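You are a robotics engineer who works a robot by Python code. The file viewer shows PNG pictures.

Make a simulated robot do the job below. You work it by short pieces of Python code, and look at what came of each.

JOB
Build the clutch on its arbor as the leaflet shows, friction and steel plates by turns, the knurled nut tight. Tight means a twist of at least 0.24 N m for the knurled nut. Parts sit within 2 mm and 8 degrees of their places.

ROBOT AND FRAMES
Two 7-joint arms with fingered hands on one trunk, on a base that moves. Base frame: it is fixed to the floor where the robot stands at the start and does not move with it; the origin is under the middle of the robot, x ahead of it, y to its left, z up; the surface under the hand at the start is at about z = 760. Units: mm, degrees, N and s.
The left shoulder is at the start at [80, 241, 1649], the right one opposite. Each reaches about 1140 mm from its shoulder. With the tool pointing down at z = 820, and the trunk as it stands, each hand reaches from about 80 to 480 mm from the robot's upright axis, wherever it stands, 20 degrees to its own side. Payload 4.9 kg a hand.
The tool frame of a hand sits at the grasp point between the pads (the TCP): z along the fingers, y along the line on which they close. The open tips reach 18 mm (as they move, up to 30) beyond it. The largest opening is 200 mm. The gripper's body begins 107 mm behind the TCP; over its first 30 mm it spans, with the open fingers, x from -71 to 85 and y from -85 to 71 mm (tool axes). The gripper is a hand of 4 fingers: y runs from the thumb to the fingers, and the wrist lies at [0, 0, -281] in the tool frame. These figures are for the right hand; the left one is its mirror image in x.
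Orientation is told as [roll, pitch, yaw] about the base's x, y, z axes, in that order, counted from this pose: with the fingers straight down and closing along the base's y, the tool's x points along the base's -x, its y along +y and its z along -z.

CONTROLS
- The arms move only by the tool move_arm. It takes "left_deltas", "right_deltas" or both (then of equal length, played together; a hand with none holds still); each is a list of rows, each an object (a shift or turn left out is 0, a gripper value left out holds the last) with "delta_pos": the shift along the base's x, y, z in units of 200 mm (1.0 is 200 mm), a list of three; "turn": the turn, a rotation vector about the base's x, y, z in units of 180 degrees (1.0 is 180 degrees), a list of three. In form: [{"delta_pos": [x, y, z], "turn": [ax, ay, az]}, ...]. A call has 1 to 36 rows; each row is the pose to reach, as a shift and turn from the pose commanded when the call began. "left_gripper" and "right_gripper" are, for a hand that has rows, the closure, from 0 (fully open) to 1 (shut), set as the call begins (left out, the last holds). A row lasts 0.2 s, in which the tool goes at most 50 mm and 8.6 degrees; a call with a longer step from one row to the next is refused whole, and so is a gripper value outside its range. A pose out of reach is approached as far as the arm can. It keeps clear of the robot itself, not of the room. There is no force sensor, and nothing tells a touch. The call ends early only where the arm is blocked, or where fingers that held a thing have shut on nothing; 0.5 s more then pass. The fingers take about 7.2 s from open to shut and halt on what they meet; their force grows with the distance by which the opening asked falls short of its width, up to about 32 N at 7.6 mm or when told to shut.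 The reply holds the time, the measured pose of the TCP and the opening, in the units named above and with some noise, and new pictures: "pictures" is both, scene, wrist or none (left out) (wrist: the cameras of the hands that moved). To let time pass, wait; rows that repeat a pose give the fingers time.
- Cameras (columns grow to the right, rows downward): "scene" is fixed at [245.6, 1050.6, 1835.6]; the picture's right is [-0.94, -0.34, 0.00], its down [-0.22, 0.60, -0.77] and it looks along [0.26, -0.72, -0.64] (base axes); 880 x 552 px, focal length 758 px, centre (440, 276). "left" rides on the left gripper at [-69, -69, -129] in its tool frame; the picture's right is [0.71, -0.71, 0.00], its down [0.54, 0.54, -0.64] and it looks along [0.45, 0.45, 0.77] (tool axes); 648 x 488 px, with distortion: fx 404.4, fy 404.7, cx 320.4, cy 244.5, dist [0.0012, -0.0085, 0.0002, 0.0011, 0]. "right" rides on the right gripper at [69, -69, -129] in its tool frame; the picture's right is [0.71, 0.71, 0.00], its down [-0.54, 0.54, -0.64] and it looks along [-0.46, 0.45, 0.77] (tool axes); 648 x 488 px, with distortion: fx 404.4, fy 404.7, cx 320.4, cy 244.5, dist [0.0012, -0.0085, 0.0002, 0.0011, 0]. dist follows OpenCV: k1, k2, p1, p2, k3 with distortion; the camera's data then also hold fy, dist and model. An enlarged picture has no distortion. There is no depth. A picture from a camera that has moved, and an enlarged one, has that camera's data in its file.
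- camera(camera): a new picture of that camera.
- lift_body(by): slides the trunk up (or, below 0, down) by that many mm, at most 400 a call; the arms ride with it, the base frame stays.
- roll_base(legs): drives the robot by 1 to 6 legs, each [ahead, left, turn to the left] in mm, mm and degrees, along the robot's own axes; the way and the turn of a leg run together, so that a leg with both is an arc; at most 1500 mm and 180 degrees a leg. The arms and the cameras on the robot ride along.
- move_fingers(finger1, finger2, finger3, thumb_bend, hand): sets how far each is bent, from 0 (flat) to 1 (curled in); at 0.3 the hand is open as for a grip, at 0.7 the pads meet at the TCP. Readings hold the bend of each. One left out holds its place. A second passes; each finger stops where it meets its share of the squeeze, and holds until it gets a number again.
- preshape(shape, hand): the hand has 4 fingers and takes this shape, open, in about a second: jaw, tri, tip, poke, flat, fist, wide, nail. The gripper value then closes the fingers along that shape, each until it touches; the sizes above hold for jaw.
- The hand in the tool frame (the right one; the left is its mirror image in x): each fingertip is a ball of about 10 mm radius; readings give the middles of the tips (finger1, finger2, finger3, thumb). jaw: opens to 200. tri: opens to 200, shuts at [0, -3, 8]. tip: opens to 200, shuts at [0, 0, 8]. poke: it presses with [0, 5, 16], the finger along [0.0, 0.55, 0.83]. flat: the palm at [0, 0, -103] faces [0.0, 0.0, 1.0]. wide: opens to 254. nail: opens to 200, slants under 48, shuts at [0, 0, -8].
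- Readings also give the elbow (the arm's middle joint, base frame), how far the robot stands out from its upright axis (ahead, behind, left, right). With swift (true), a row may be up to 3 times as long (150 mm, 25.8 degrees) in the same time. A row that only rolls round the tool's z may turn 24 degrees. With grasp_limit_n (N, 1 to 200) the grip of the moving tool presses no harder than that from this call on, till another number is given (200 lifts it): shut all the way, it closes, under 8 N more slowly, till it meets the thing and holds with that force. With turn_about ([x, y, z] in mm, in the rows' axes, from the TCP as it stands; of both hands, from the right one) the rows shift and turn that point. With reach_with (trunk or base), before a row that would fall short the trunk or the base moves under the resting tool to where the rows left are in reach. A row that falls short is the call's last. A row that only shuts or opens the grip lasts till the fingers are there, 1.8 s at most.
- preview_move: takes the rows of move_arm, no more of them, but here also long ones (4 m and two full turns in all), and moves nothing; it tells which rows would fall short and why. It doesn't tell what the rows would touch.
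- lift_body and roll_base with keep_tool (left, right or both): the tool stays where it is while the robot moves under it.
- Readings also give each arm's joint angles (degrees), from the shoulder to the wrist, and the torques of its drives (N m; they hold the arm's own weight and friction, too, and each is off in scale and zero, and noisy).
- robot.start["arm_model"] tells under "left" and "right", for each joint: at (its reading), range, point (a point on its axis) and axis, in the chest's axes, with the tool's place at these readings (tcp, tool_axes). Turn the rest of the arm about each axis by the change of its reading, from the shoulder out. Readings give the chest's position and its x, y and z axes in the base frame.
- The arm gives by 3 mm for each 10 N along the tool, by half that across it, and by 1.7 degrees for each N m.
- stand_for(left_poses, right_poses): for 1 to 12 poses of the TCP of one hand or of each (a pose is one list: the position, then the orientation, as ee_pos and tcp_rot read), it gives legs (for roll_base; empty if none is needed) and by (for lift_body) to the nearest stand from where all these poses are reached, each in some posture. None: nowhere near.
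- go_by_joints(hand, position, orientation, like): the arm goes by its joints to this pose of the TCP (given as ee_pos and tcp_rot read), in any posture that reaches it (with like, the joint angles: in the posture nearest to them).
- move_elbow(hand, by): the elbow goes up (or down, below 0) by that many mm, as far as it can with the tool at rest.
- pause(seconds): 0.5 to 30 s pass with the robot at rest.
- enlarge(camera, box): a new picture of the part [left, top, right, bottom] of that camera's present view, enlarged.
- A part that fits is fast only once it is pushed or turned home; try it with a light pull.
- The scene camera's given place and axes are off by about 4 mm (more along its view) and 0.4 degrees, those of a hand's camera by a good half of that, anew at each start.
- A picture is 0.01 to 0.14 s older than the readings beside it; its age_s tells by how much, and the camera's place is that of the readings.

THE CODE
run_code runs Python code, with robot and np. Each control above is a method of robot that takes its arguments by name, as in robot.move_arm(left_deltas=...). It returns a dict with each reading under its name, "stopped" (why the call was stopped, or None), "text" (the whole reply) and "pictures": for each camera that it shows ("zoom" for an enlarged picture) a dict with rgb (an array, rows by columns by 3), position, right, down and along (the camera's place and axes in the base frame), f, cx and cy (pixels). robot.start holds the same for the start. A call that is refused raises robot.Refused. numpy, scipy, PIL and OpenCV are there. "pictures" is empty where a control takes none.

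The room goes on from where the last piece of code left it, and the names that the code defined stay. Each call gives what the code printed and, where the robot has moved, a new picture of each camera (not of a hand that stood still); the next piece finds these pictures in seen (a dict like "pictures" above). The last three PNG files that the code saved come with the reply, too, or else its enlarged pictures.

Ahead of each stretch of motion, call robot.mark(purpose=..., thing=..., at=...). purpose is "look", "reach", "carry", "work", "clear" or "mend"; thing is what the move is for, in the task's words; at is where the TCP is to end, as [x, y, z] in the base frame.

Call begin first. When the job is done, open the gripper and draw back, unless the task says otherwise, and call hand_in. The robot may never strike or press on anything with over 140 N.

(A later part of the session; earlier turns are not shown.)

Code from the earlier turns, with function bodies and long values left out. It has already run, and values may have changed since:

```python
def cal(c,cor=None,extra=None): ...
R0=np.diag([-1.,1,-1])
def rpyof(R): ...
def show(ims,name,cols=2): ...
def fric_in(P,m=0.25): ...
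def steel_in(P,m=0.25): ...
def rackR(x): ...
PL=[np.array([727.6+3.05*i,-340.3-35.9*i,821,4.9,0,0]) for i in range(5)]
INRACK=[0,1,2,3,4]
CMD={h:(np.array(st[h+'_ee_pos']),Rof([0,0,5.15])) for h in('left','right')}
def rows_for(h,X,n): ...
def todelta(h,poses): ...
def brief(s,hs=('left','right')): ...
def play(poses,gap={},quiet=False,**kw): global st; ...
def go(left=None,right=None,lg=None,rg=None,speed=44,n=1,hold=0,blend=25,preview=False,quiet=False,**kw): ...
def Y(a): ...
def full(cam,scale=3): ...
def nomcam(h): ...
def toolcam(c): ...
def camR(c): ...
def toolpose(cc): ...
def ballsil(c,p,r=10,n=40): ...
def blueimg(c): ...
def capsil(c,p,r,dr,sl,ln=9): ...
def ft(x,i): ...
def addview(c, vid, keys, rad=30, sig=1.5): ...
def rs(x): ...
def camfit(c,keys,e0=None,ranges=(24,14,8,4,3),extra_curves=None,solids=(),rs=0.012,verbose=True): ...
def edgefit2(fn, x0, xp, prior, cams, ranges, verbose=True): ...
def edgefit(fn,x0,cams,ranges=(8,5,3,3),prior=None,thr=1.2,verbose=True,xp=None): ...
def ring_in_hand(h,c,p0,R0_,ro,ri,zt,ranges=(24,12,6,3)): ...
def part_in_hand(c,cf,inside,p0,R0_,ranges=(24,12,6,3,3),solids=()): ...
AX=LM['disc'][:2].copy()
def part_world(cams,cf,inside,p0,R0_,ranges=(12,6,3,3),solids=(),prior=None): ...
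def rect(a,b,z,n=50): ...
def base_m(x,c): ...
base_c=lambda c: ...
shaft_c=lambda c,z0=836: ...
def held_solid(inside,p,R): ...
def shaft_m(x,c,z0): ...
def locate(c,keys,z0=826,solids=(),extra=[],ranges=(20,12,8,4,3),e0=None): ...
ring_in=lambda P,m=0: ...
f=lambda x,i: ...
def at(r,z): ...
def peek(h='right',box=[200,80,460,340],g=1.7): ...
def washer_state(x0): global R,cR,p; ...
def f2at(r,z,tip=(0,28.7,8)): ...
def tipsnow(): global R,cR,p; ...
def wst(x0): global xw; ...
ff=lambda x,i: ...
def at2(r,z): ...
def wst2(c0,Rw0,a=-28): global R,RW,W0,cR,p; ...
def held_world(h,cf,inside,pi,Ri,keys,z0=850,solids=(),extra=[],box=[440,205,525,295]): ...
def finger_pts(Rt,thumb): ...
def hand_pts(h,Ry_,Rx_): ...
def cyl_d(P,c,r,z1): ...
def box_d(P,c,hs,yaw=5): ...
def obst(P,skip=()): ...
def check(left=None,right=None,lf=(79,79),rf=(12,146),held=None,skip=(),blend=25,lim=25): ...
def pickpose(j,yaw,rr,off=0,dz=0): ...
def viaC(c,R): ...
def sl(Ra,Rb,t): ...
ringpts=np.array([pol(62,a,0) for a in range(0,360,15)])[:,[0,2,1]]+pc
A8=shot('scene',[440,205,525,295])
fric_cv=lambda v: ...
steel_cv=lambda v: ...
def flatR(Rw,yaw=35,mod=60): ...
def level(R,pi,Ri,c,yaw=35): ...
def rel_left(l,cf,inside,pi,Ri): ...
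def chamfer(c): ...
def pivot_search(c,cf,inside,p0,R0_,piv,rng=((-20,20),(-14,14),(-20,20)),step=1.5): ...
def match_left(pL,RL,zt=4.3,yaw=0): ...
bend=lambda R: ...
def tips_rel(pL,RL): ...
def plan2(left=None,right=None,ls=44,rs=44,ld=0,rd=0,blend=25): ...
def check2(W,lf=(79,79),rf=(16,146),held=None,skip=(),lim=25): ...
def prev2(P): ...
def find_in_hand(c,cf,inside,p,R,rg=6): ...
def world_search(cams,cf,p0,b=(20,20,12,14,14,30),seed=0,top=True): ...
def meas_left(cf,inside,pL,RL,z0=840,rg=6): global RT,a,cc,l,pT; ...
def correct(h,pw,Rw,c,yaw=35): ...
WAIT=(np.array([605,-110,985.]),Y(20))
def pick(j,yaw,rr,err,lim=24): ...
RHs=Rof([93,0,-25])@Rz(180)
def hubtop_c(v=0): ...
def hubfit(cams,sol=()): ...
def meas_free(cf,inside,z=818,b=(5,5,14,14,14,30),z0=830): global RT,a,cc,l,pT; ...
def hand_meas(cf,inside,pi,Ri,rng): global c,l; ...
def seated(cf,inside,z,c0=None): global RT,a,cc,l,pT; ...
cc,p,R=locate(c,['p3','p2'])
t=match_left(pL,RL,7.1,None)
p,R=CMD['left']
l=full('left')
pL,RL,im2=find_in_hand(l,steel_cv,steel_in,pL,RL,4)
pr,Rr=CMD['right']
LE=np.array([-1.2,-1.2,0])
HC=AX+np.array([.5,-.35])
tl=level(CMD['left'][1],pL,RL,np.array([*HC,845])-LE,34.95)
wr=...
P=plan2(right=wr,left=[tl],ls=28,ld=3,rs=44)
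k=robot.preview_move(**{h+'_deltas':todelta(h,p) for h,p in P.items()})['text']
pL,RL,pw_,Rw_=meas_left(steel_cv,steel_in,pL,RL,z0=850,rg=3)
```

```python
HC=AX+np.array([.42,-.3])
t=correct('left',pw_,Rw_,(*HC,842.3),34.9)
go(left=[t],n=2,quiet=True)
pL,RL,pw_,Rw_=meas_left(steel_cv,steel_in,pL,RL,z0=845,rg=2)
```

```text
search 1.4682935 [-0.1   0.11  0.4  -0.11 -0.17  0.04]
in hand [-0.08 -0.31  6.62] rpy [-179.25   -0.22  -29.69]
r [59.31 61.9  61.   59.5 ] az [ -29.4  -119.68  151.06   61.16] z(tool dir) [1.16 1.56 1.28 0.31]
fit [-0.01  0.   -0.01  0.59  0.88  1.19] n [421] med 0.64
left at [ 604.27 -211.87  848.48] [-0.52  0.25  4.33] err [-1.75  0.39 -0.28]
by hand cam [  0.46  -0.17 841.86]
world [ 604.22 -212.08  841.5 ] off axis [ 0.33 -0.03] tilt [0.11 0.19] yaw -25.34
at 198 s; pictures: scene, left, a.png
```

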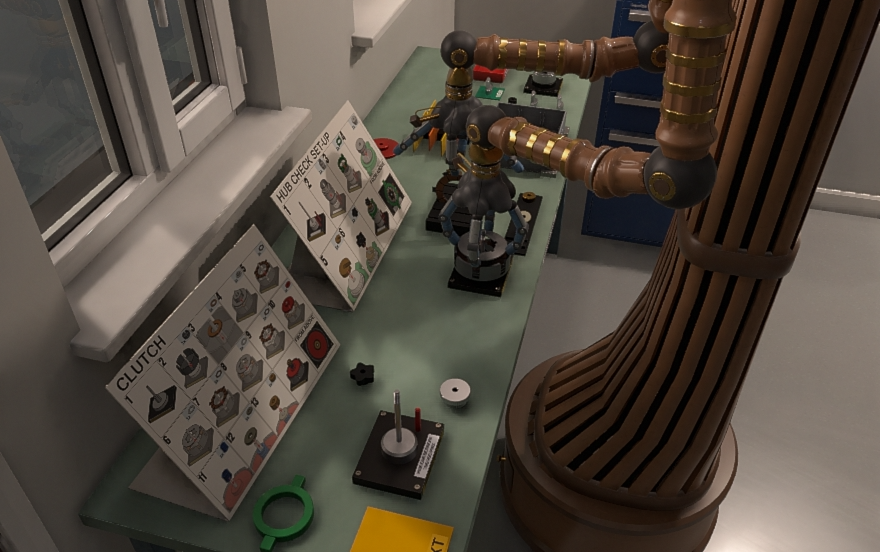

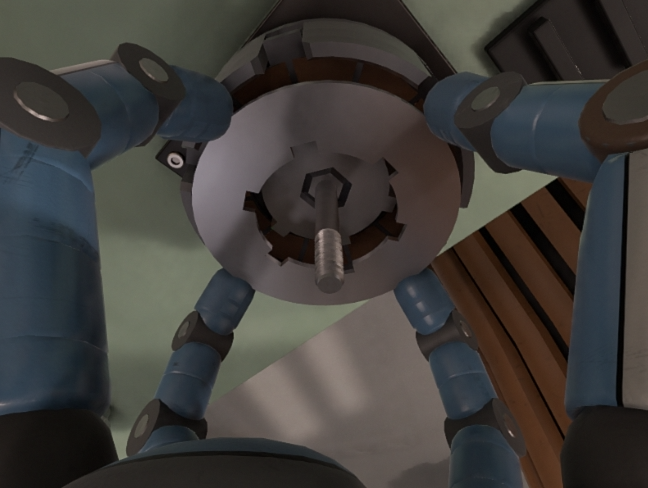

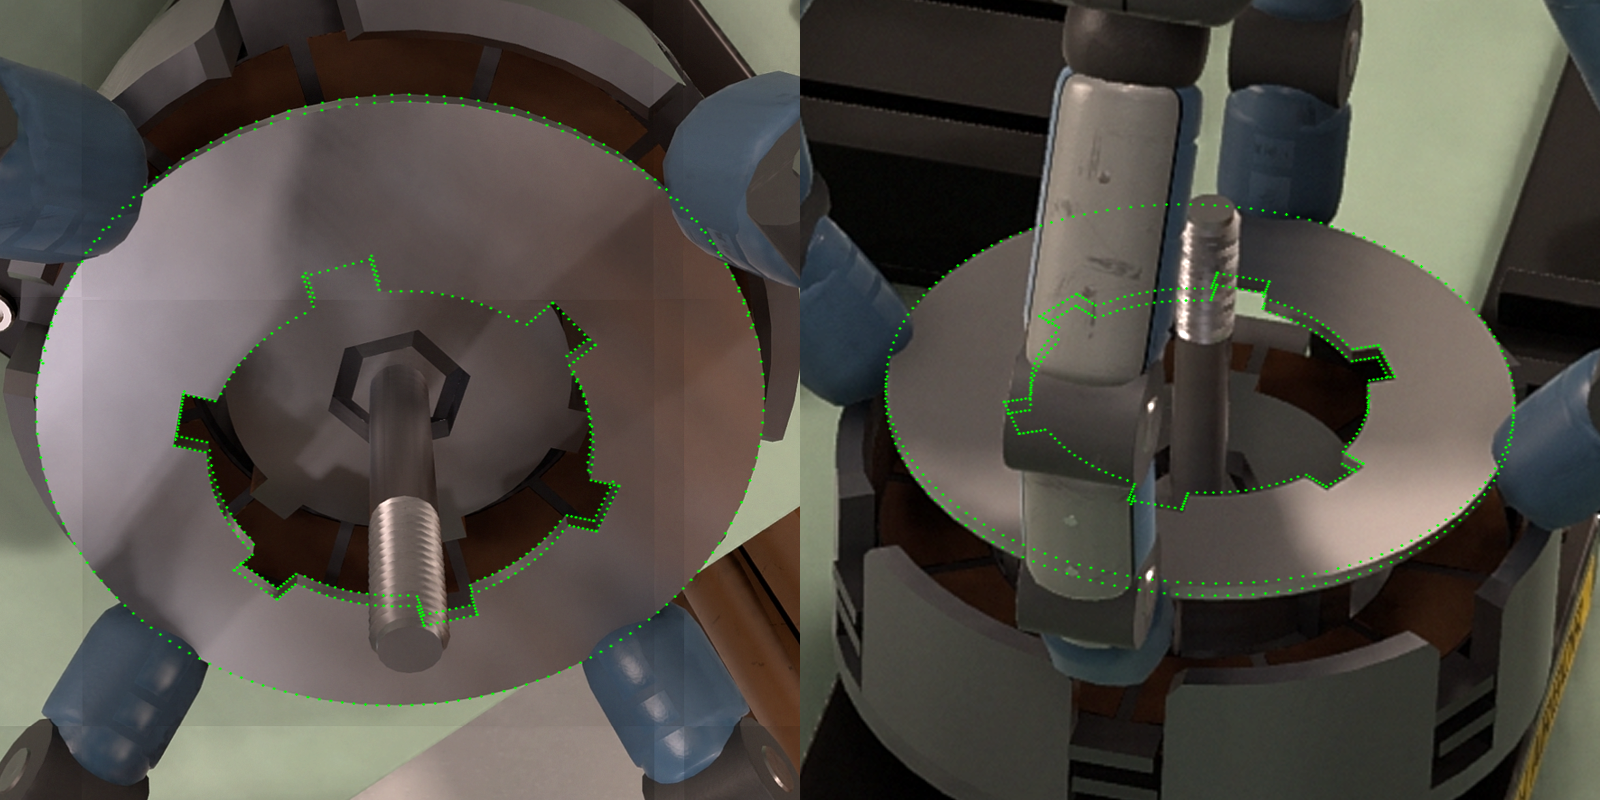

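```python
robot.mark(purpose='clear',thing='steel plate',at=[float(v) for v in CMD['left'][0]])
go(left=[CMD['left']],lg=114,quiet=True)
pw_,Rw_=seated(steel_cv,steel_in,814.2,HC)
```

```text
fit [ 0.   -0.   -0.   -0.41  0.62 -0.17] n [686] med 0.64
left at [ 604.15 -212.64  847.32] [-0.81  0.78  4.3 ] err [-1.87 -0.38 -1.44]
world [ 604.25 -212.06  814.12] off axis [ 0.36 -0.01] tilt [0.12 0.03] yaw 35.09
at 199 s; pictures: scene, left, a.png
```

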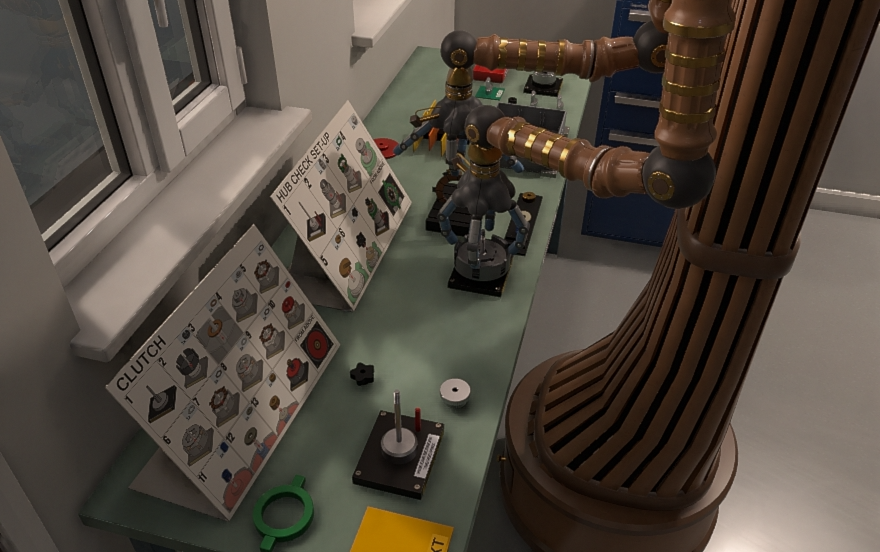

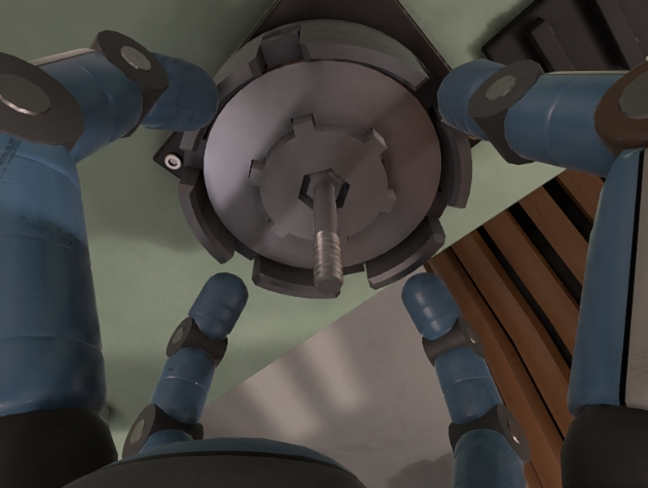

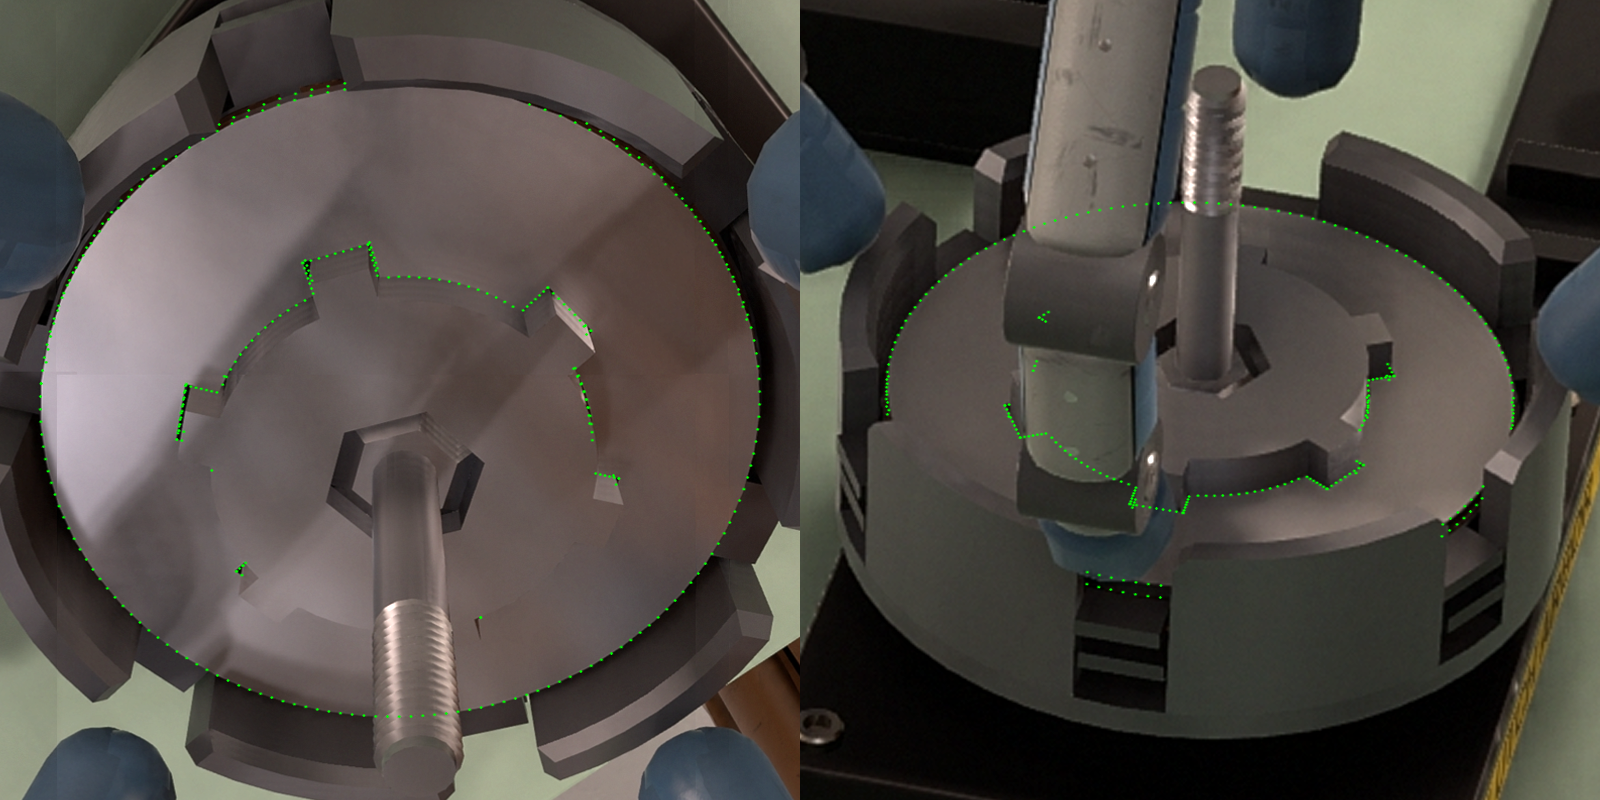

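```python
c=full('right');cc,p,R=locate(c,['p2','nut']);err=p-CMD['right'][0];assert np.abs(err).max()<3.5
t=pickpose(2,-175,45,0.3,0);t=(t[0]-err*.8,t[1]);p,R=CMD['left']
robot.mark(purpose='reach',thing='friction plate',at=[float(v) for v in t[0]])
P=plan2(right=[t],left=[(p+[0,0,55],Y(10)),(WAIT[0],Y(20))],ls=44,rs=7);check2(P,lf=(72,72))
play(P,{'left':130},quiet=True)
go(right=[t],rg=0,hold=1,grasp_limit_n=30);INRACK.remove(2)
p,R=CMD['right'];pf,Rf=np.array([0,0,51.]),R.T@rackR(PL[2])
c=full('right');pf,Rf,im=find_in_hand(c,fric_cv,fric_in,pf,Rf,2);show([im],'a.png',1)
pc=np.array([pf[0],1.8,pf[2]])
wr=[(p+[0,0,55],R),viaC((680,-335,940),sl(Y(-175),RHs,.4)),viaC((*AX,925),RHs),viaC((*AX,900),RHs)]
P=plan2(right=wr,rs=38,left=[((*AX,972),Y(20)),((*AX,930),Y(20))],ld=17,ls=35);check2(P,lf=(75,75),rf=(8,117),held=('right',ringpts),lim=40)
```

```text
fit [-0.01  0.   -0.   -1.31 -1.04 -1.14] n [292] med 0.48
right at [ 731.92 -409.87  900.75] [  -0.31   -0.05 -175.15] err [ 0.28  1.73 -0.31]
6 rows {'left-basket': (21.9, 0), 'right-p2': (2.2, 5)}
t 202.8 stopped None chest [237.8, -302.5, 1649.9]
right pos [731.4, -412.6, 874.5] cmd [ 731.45 -413.29  875.31] rot [-0.2, -0.1, -175.2] gap 0.6 
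   tips [[124.3, 0.1, 3.0], [1.1, 8.6, 6.9], [-126.6, 0.1, 1.2], [0.4, -8.6, 7.0]] bend [0.18, 0.71, 0.19, 0.71] 
   q [-13.0, -5.3, 0.9, 94.9, 0.3, -89.5, 102.4] tq [0.66, 14.69, -0.33, 12.96, -0.15, 0.02, 0.02] elbow [334.6, -535.9, 1199.9]
["right joints allow a turn about the tool's z of: [70.0, -270.0]"]
search 2.9925263 [ 0.71  0.11 -0.9   1.1   0.31  0.73]
in hand [ 1.17  0.26 51.57] rpy [  90.64   -0.1  -179.12]
23 rows {'held-table': (9.0, 0), 'held-shaft': (28.4, 13), 'right-shaft': (29.6, 20), 'right-basket': (24.9, 20), 'right-spr': (30.0, 22), 'hands': (31.5, 22), 'held-hand': (11.3, 22)}
at 203 s; pictures: scene, right, left, a.png
```

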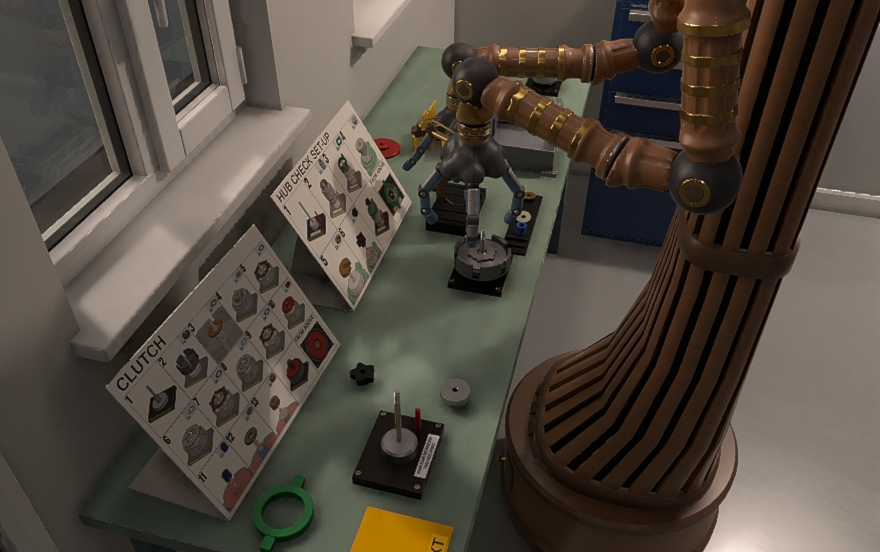

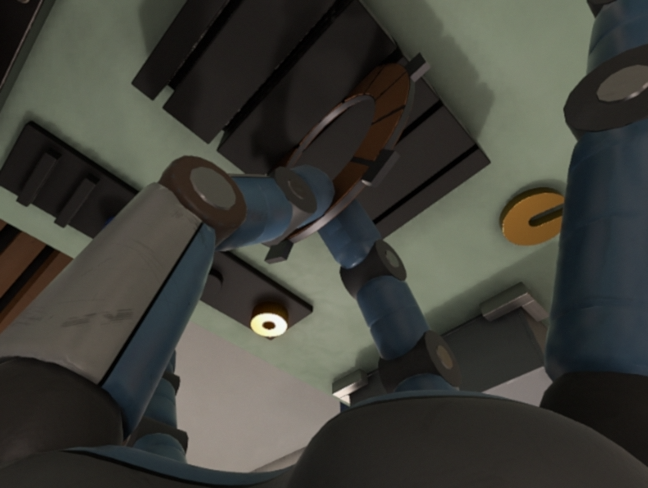

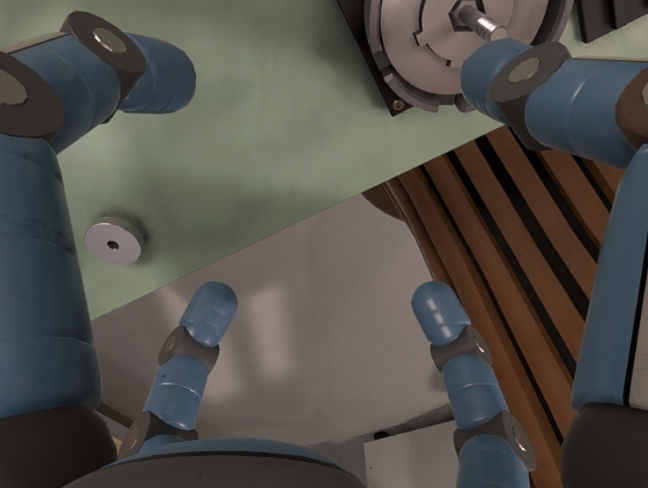

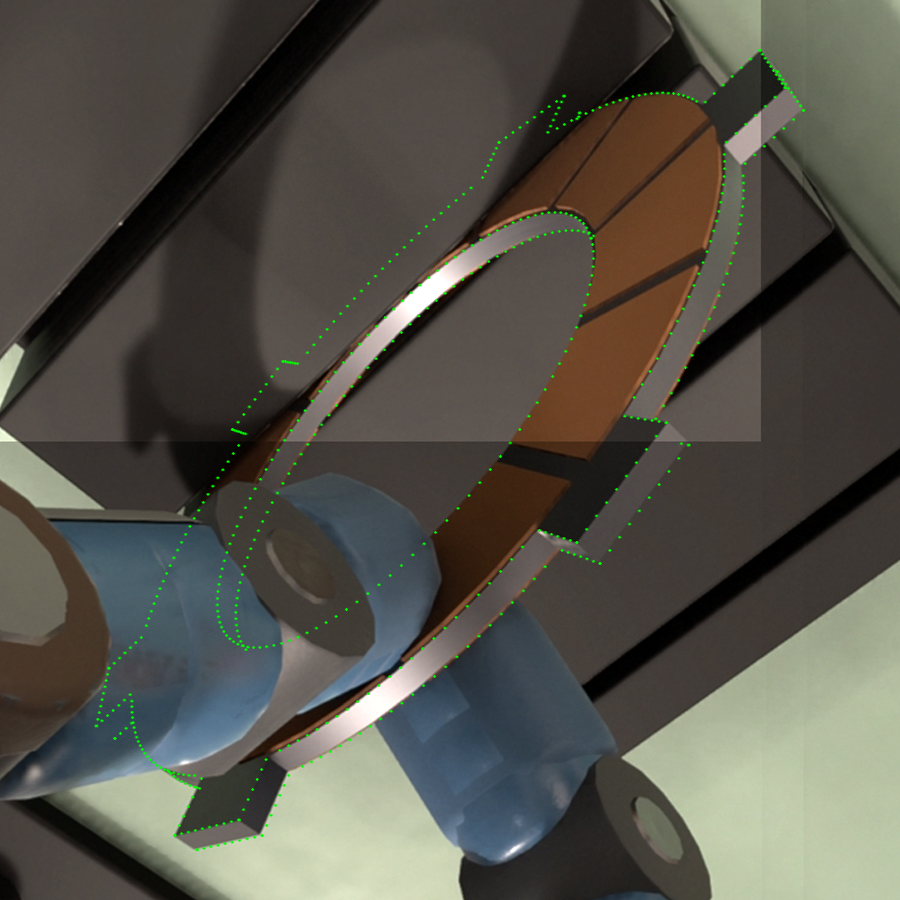

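```python
robot.mark(purpose='carry',thing='friction plate',at=[float(v) for v in wr[-1][0]])
play(P,quiet=True)
pf,Rf,pL,RL=hand_meas(fric_cv,fric_in,pf,Rf,((-12,3),(-4,5),(-4,5)))
t=match_left(pL,RL,7.2,-45);print(t[0],rpyof(t[1]))
assert np.abs(t[0]-[*AX,907]).max()<7 and np.abs(rpyof(t[1])-[0,0,20]).max()<4
robot.mark(purpose='reach',thing='friction plate',at=[float(v) for v in t[0]])
t0=t[0].copy();t0[:2]=.7*t0[:2]+.3*(AX+[.5,.4])
go(left=[(t0,t[1])],speed=12,n=3,quiet=True)
l=full('left');pL,RL,im2=find_in_hand(l,fric_cv,fric_in,np.array([0,0,7.]),R0.T@flatR(R0@RL,-45),2);tips_rel(pL,RL);show([im2],'b.png',1)
```

```text
search 3.1675866 [-2.44 -0.26 -0.65 -0.16 -0.07  0.06]
in hand [ 0.64  2.19 51.8 ] rpy [  88.2     0.36 -178.51]
expected [ 0.2   0.55 30.38] [-178.81   -1.5   -44.72]
in hand [-2.26  1.55 27.07] rpy [-179.     -1.44  -44.53]
search 1.6503733 [-0.11 -0.04  0.04 -0.01 -0.01 -0.02]
in hand [-2.26  1.55 27.07] rpy [-179.     -1.43  -44.53]
[ 605.26 -209.86  910.13] [-0.31 -1.72 20.49]
search 1.8738326 [-0.02 -0.26  0.1  -0.39 -0.5   1.13]
in hand [-0.33 -0.52  8.16] rpy [-179.91   -0.05  -45.07]
r [73.27 73.93 74.33 74.88] az [ -45.32 -136.02  135.02   45.34] z(tool dir) [-1.44  0.68  0.21  0.5 ]
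at 209 s; pictures: scene, right, left, a.png, b.png
```

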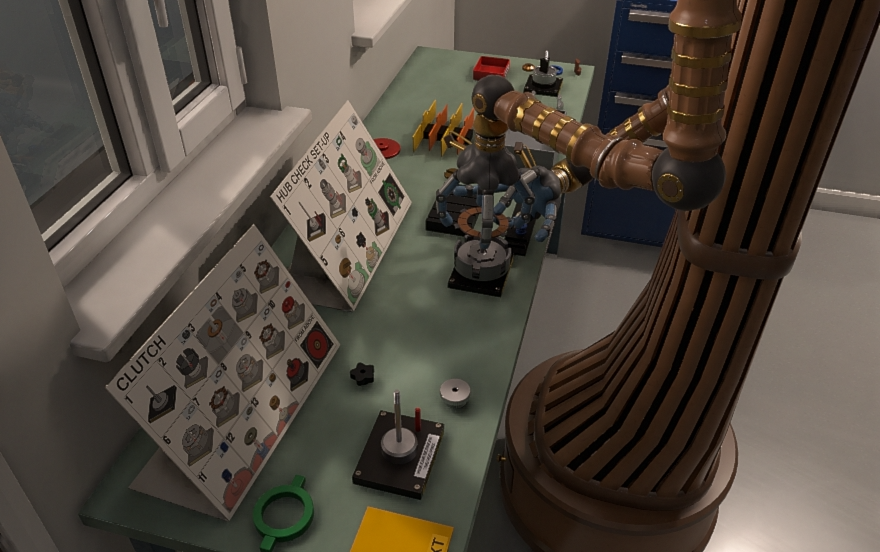

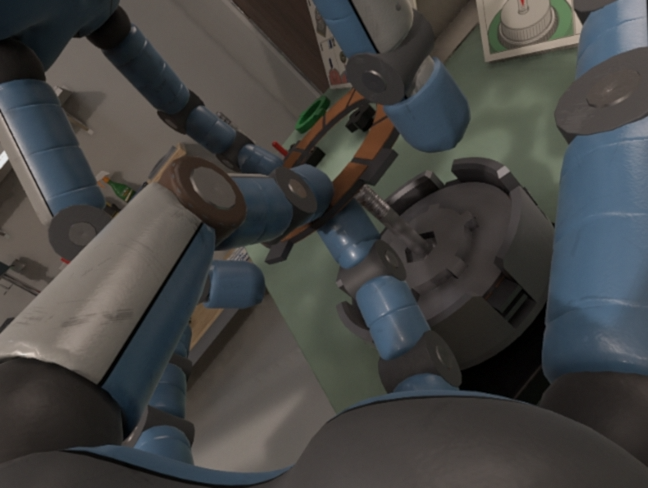

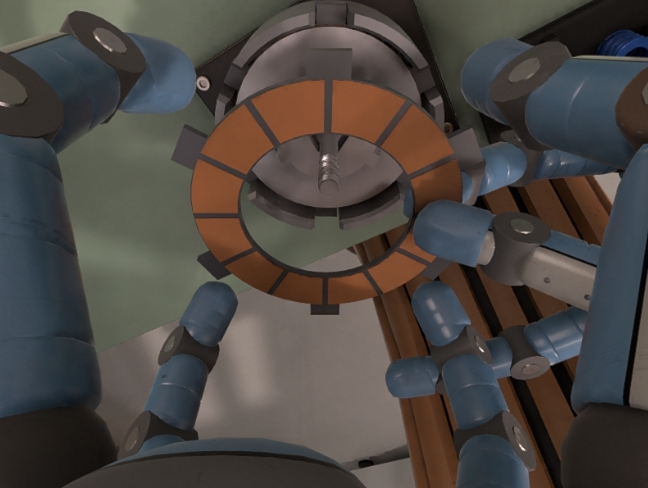

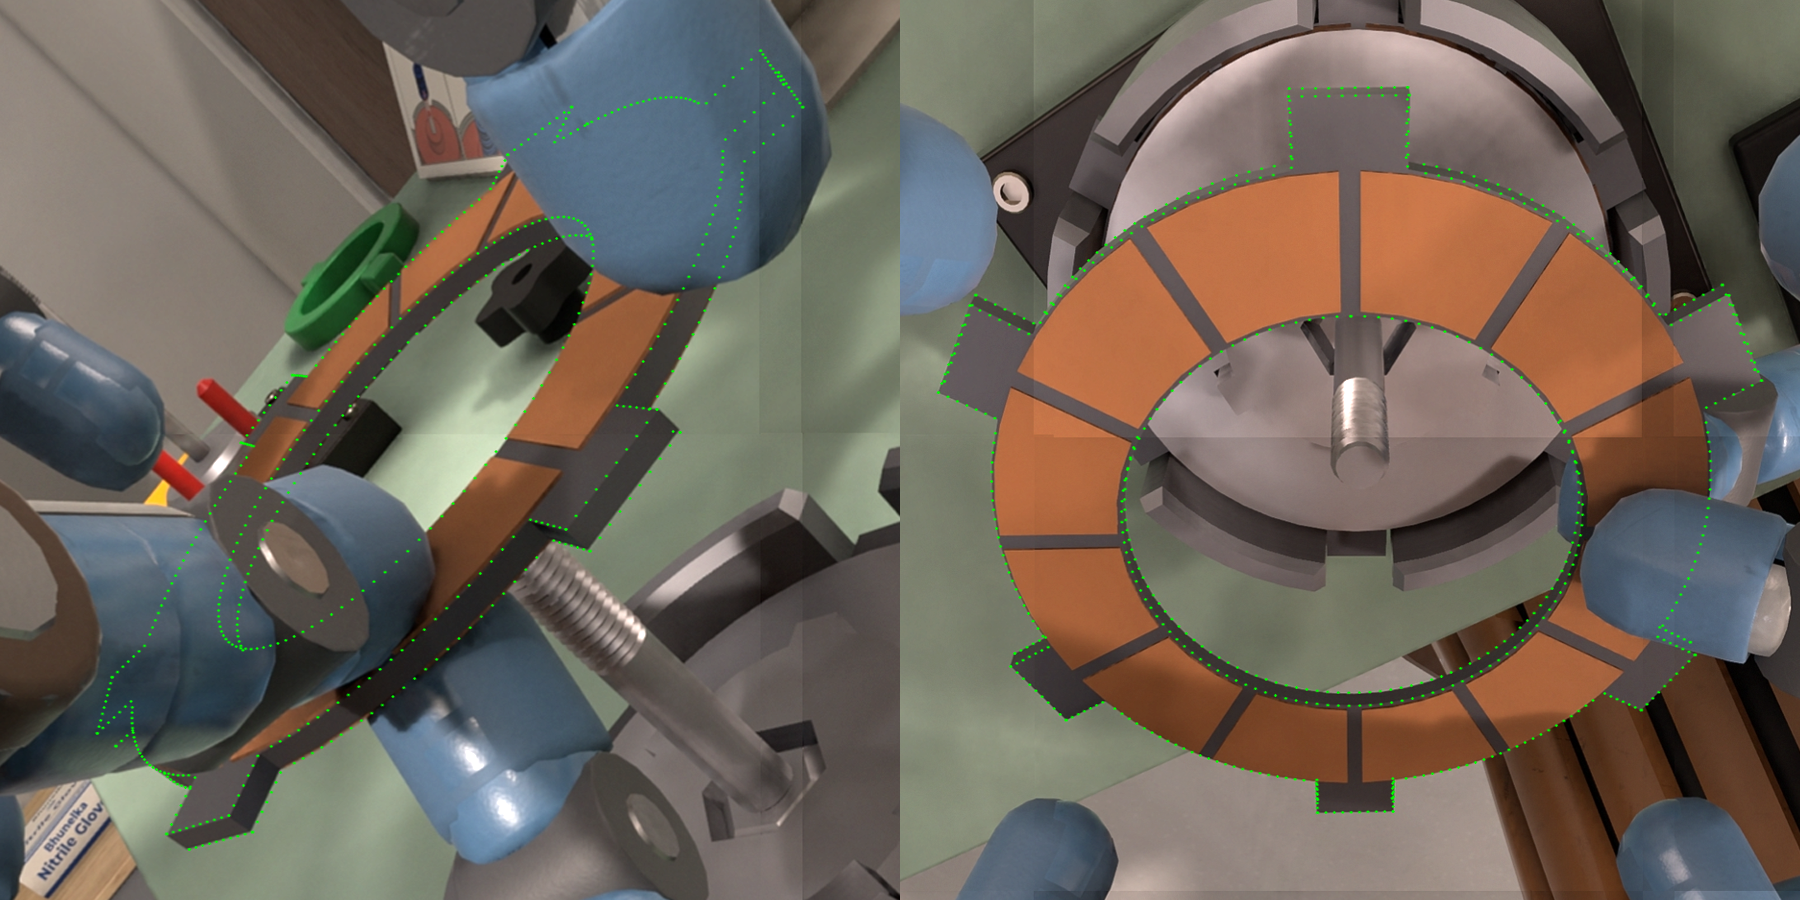

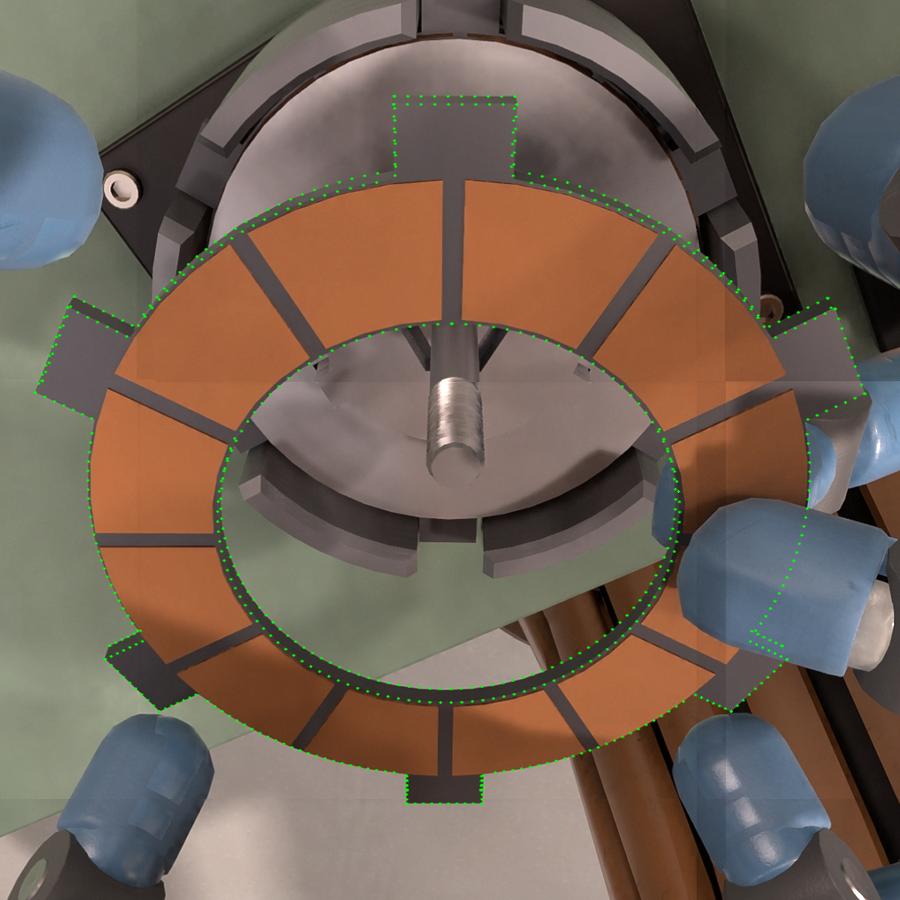

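```python
p,R=CMD['left'];go(left=[(p+R@(0.8*(pL-[0,0,6.9])),R)],lg=92,n=1,hold=6,grasp_limit_n=7)
l=full('left');pL,RL,im2=find_in_hand(l,fric_cv,fric_in,np.array([0,0,6.8]),RL,4);tips_rel(pL,RL);show([im2],'a.png',1)
assert abs(pL[2]-6.6)<1.4 and abs(RL[2,2])>np.cos(np.radians(1.5))
robot.mark(purpose='clear',thing='friction plate',at=[570,-375,945])
go(right=[CMD['right']],rg=14,quiet=True)
l=full('left');pL,RL,im2=find_in_hand(l,fric_cv,fric_in,pL,RL,4);tips_rel(pL,RL);show([im2],'a.png',1)
```

```text
t 210.3 stopped None chest [235.2, -303.1, 1648.8]
left pos [606.1, -211.6, 909.3] cmd [ 605.42 -210.69  909.13] rot [-0.4, -1.6, 20.3] gap 100.3 
   tips [[-59.2, -0.1, 8.1], [1.1, 59.9, 8.6], [60.1, 0.6, 8.0], [0.5, -59.9, 8.6]] bend [0.5, 0.5, 0.5, 0.5] 
   q [-27.7, -14.6, -3.6, 108.0, -1.8, -92.0, 136.2] tq [-0.9, 10.53, -1.07, 13.12, 0.15, 0.61, 0.1] elbow [224.2, -31.1, 1208.0]
["left joints allow a turn about the tool's z of: [340.0, -40.0]"]
search 2.932235 [-0.49 -0.16  0.31 -0.31 -0.5   0.46]
in hand [-0.21 -0.3   7.67] rpy [-179.61    0.41  -45.37]
r [58.99 60.2  60.31 59.61] az [ -45.56 -136.61  135.48   45.31] z(tool dir) [0.42 1.53 0.35 0.34]
search 2.8324783 [-0.01  0.01  0.03 -0.16 -0.06  0.02]
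in hand [-0.34 -0.34  7.74] rpy [-179.59    0.51  -45.34]
r [58.86 60.83 60.45 59.57] az [ -45.57 -135.66  135.54   45.46] z(tool dir) [0.29 1.05 0.33 0.18]
at 212 s; pictures: scene, right, left, a.png
```

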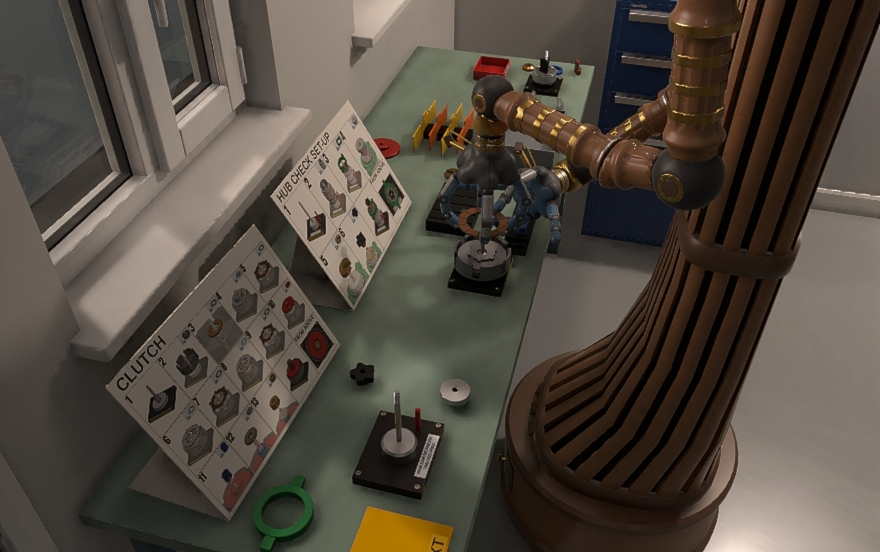

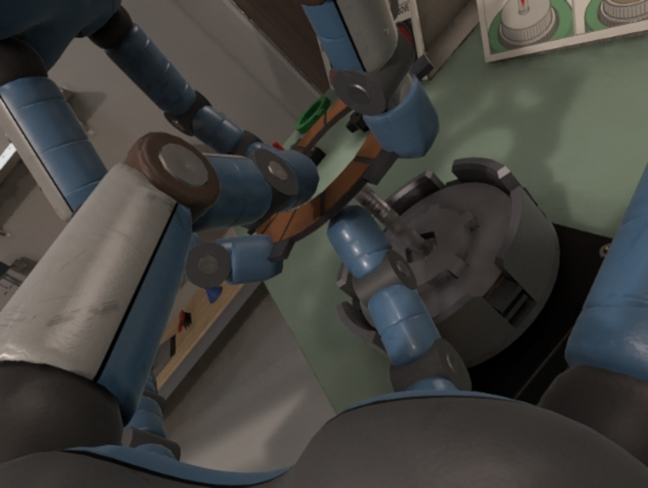

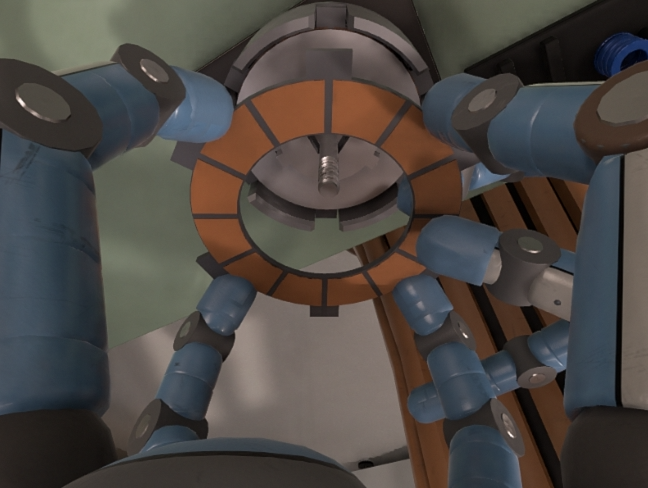

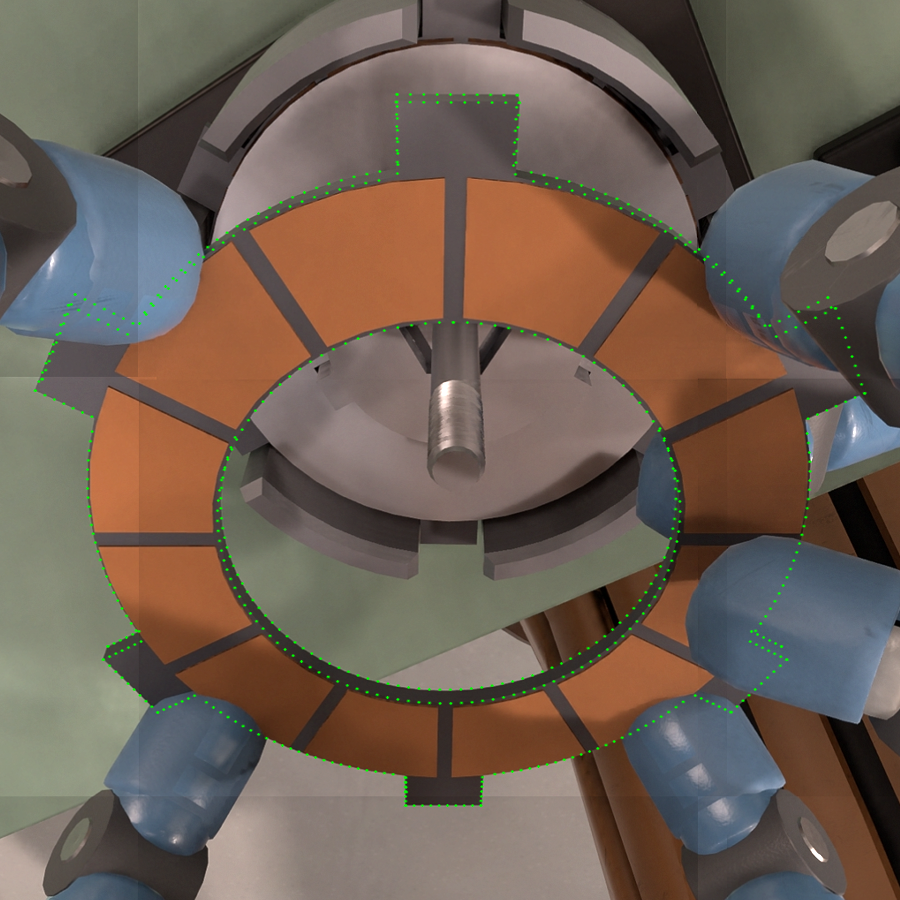

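```python
pr,Rr=CMD['right'];LE=np.array([-1.5,-.8,0])
tl=level(CMD['left'][1],pL,RL,np.array([*AX,842.3])-LE)
wr=[(pr-40*Rr[:,2]+[-8,0,3],Rr),((580,-385,945),sl(RHs,Y(-175),.35))]
P=plan2(right=wr,left=[tl],ls=16,ld=3,rs=38);check2(P,lf=(61,61))
robot.mark(purpose='carry',thing='friction plate',at=[float(v) for v in tl[0]])
play(P,quiet=True)
pL,RL,pw_,Rw_=meas_left(fric_cv,fric_in,pL,RL,z0=848,rg=3)
```

```text
8 rows {'right-basket': (22.8, 0), 'hands': (24.1, 0), 'left-basket': (3.3, 7)}
search 2.0680509 [ 0.02  0.1   0.1  -0.06 -0.23  0.13]
in hand [-0.43 -0.56  7.82] rpy [-179.78    0.52  -45.44]
r [59.27 61.06 60.54 59.35] az [ -45.02 -135.85  135.65   45.46] z(tool dir) [-0.63  0.84  0.4   0.24]
fit [-0.01  0.01 -0.   -0.5   0.7   0.71] n [401] med 0.67
left at [ 605.73 -213.02  848.06] [-0.28  0.15 20.34] err [ 0.82 -2.05 -1.98]
by hand cam [  2.44  -1.38 840.24]
world [ 605.65 -213.11  839.54] off axis [ 1.76 -1.06] tilt [-0.39  0.11] yaw -25.06
at 215 s; pictures: scene, right, left, a.png
```

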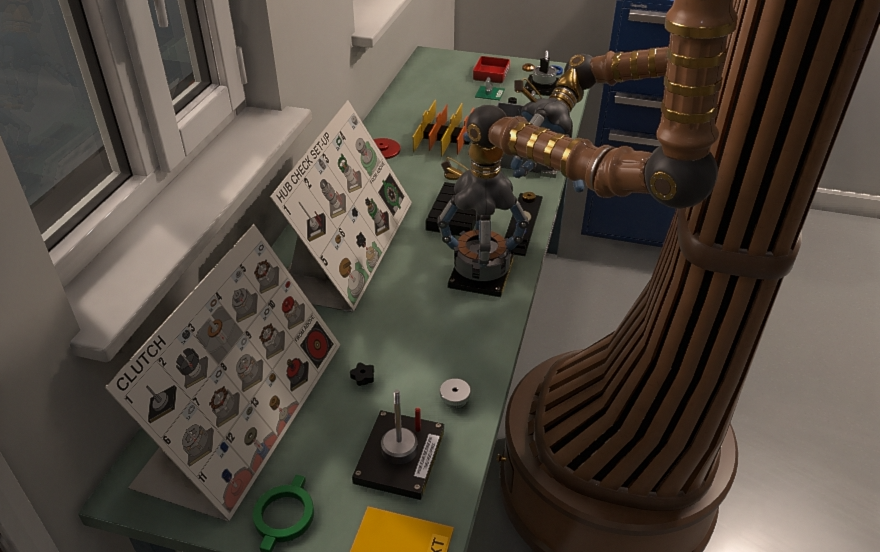

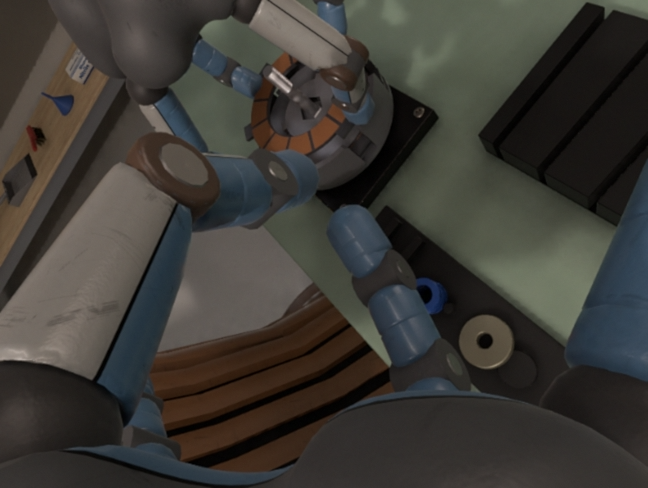

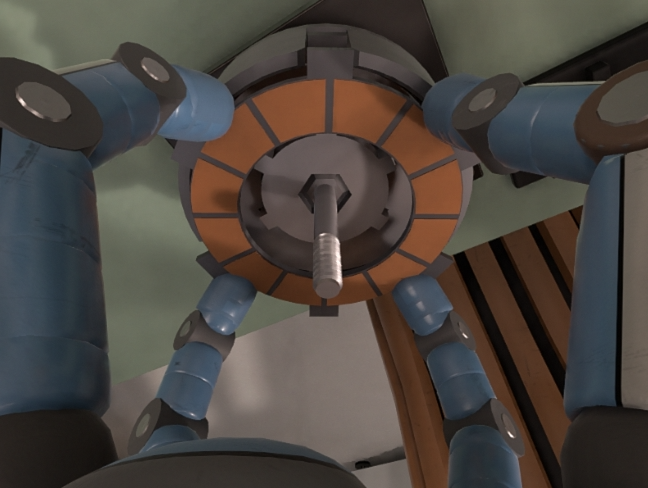

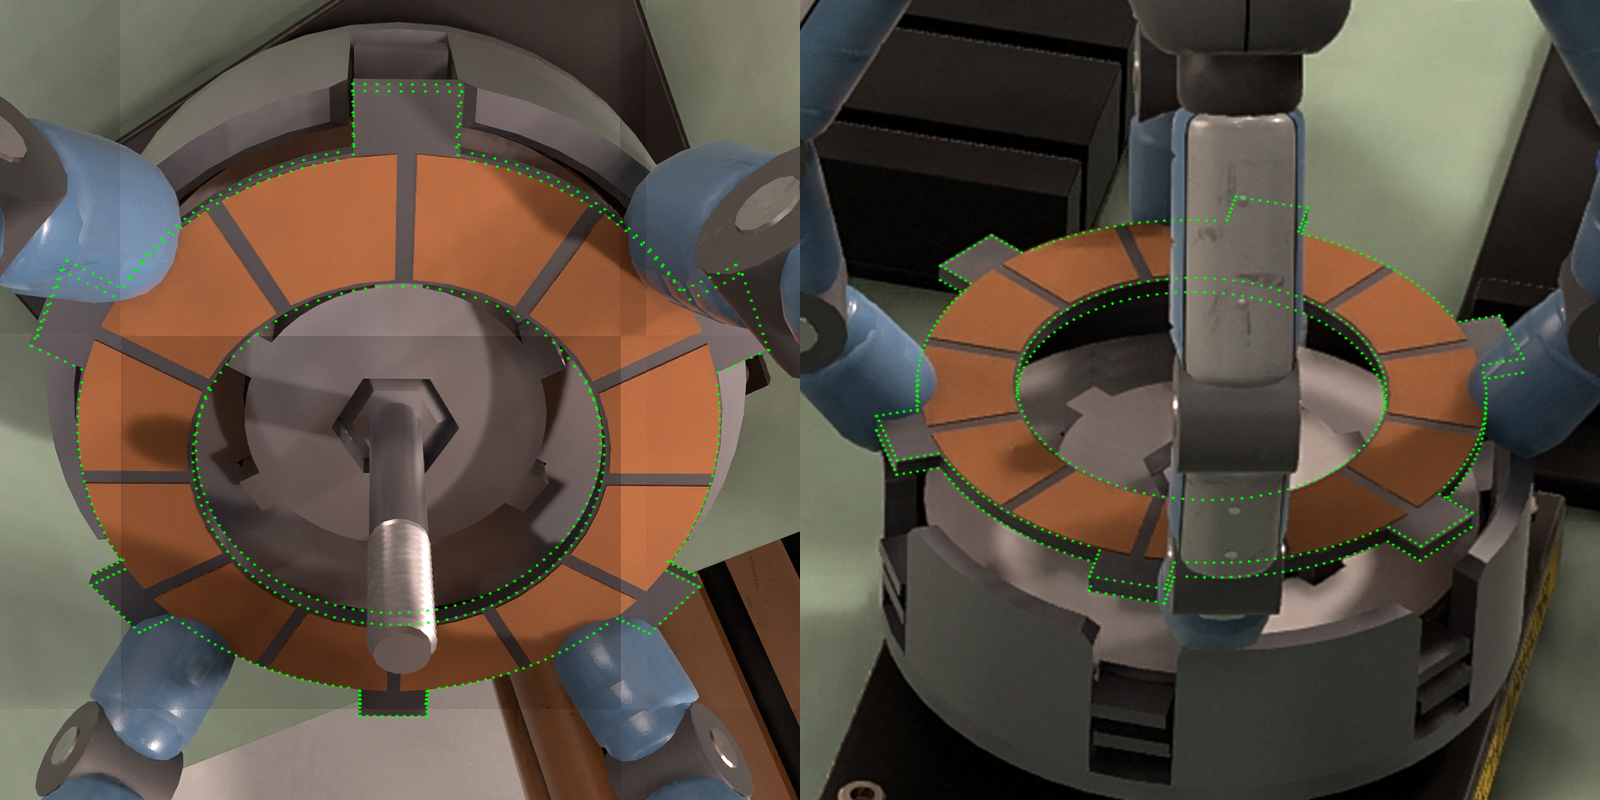

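```python
TRAY2=full('right')
p,R=CMD['left'];go(left=[(p+[-1.4,.8,.2],R)],n=1,quiet=True)
pL,RL,pw_,Rw_=meas_left(fric_cv,fric_in,pL,RL,z0=848,rg=2)
assert np.linalg.norm(pw_[:2]-AX)<1.2
robot.mark(purpose='clear',thing='friction plate',at=[float(v) for v in CMD['left'][0]])
go(left=[CMD['left']],lg=124,quiet=True)
pw_,Rw_=seated(fric_cv,fric_in,817.4)
```

```text
search 2.0458627 [-0.05 -0.03  0.08 -0.02  0.    0.11]
in hand [-0.44 -0.51  7.88] rpy [-179.84    0.46  -45.5 ]
r [59.26 61.01 60.55 59.4 ] az [ -45.03 -135.91  135.55   45.41] z(tool dir) [-0.7   0.69  0.34  0.27]
fit [-0.01  0.01 -0.01  0.4   1.56  0.8 ] n [396] med 0.68
left at [ 604.18 -210.81  848.17] [-0.43  0.07 20.4 ] err [ 0.67 -0.64 -2.07]
by hand cam [  0.9    0.86 840.29]
world [ 604.5  -211.09  839.75] off axis [0.62 0.96] tilt [-0.51  0.03] yaw -25.1
fit [-0.01  0.   -0.    0.2   1.69 -0.  ] n [741] med 0.7
left at [ 604.26 -210.83  847.64] [-0.53  0.06 20.43] err [ 0.75 -0.65 -2.6 ]
world [ 603.27 -212.67  817.48] off axis [-0.62 -0.61] tilt [ 0.11 -0.04] yaw 35.09
at 216 s; pictures: scene, left, a.png
```

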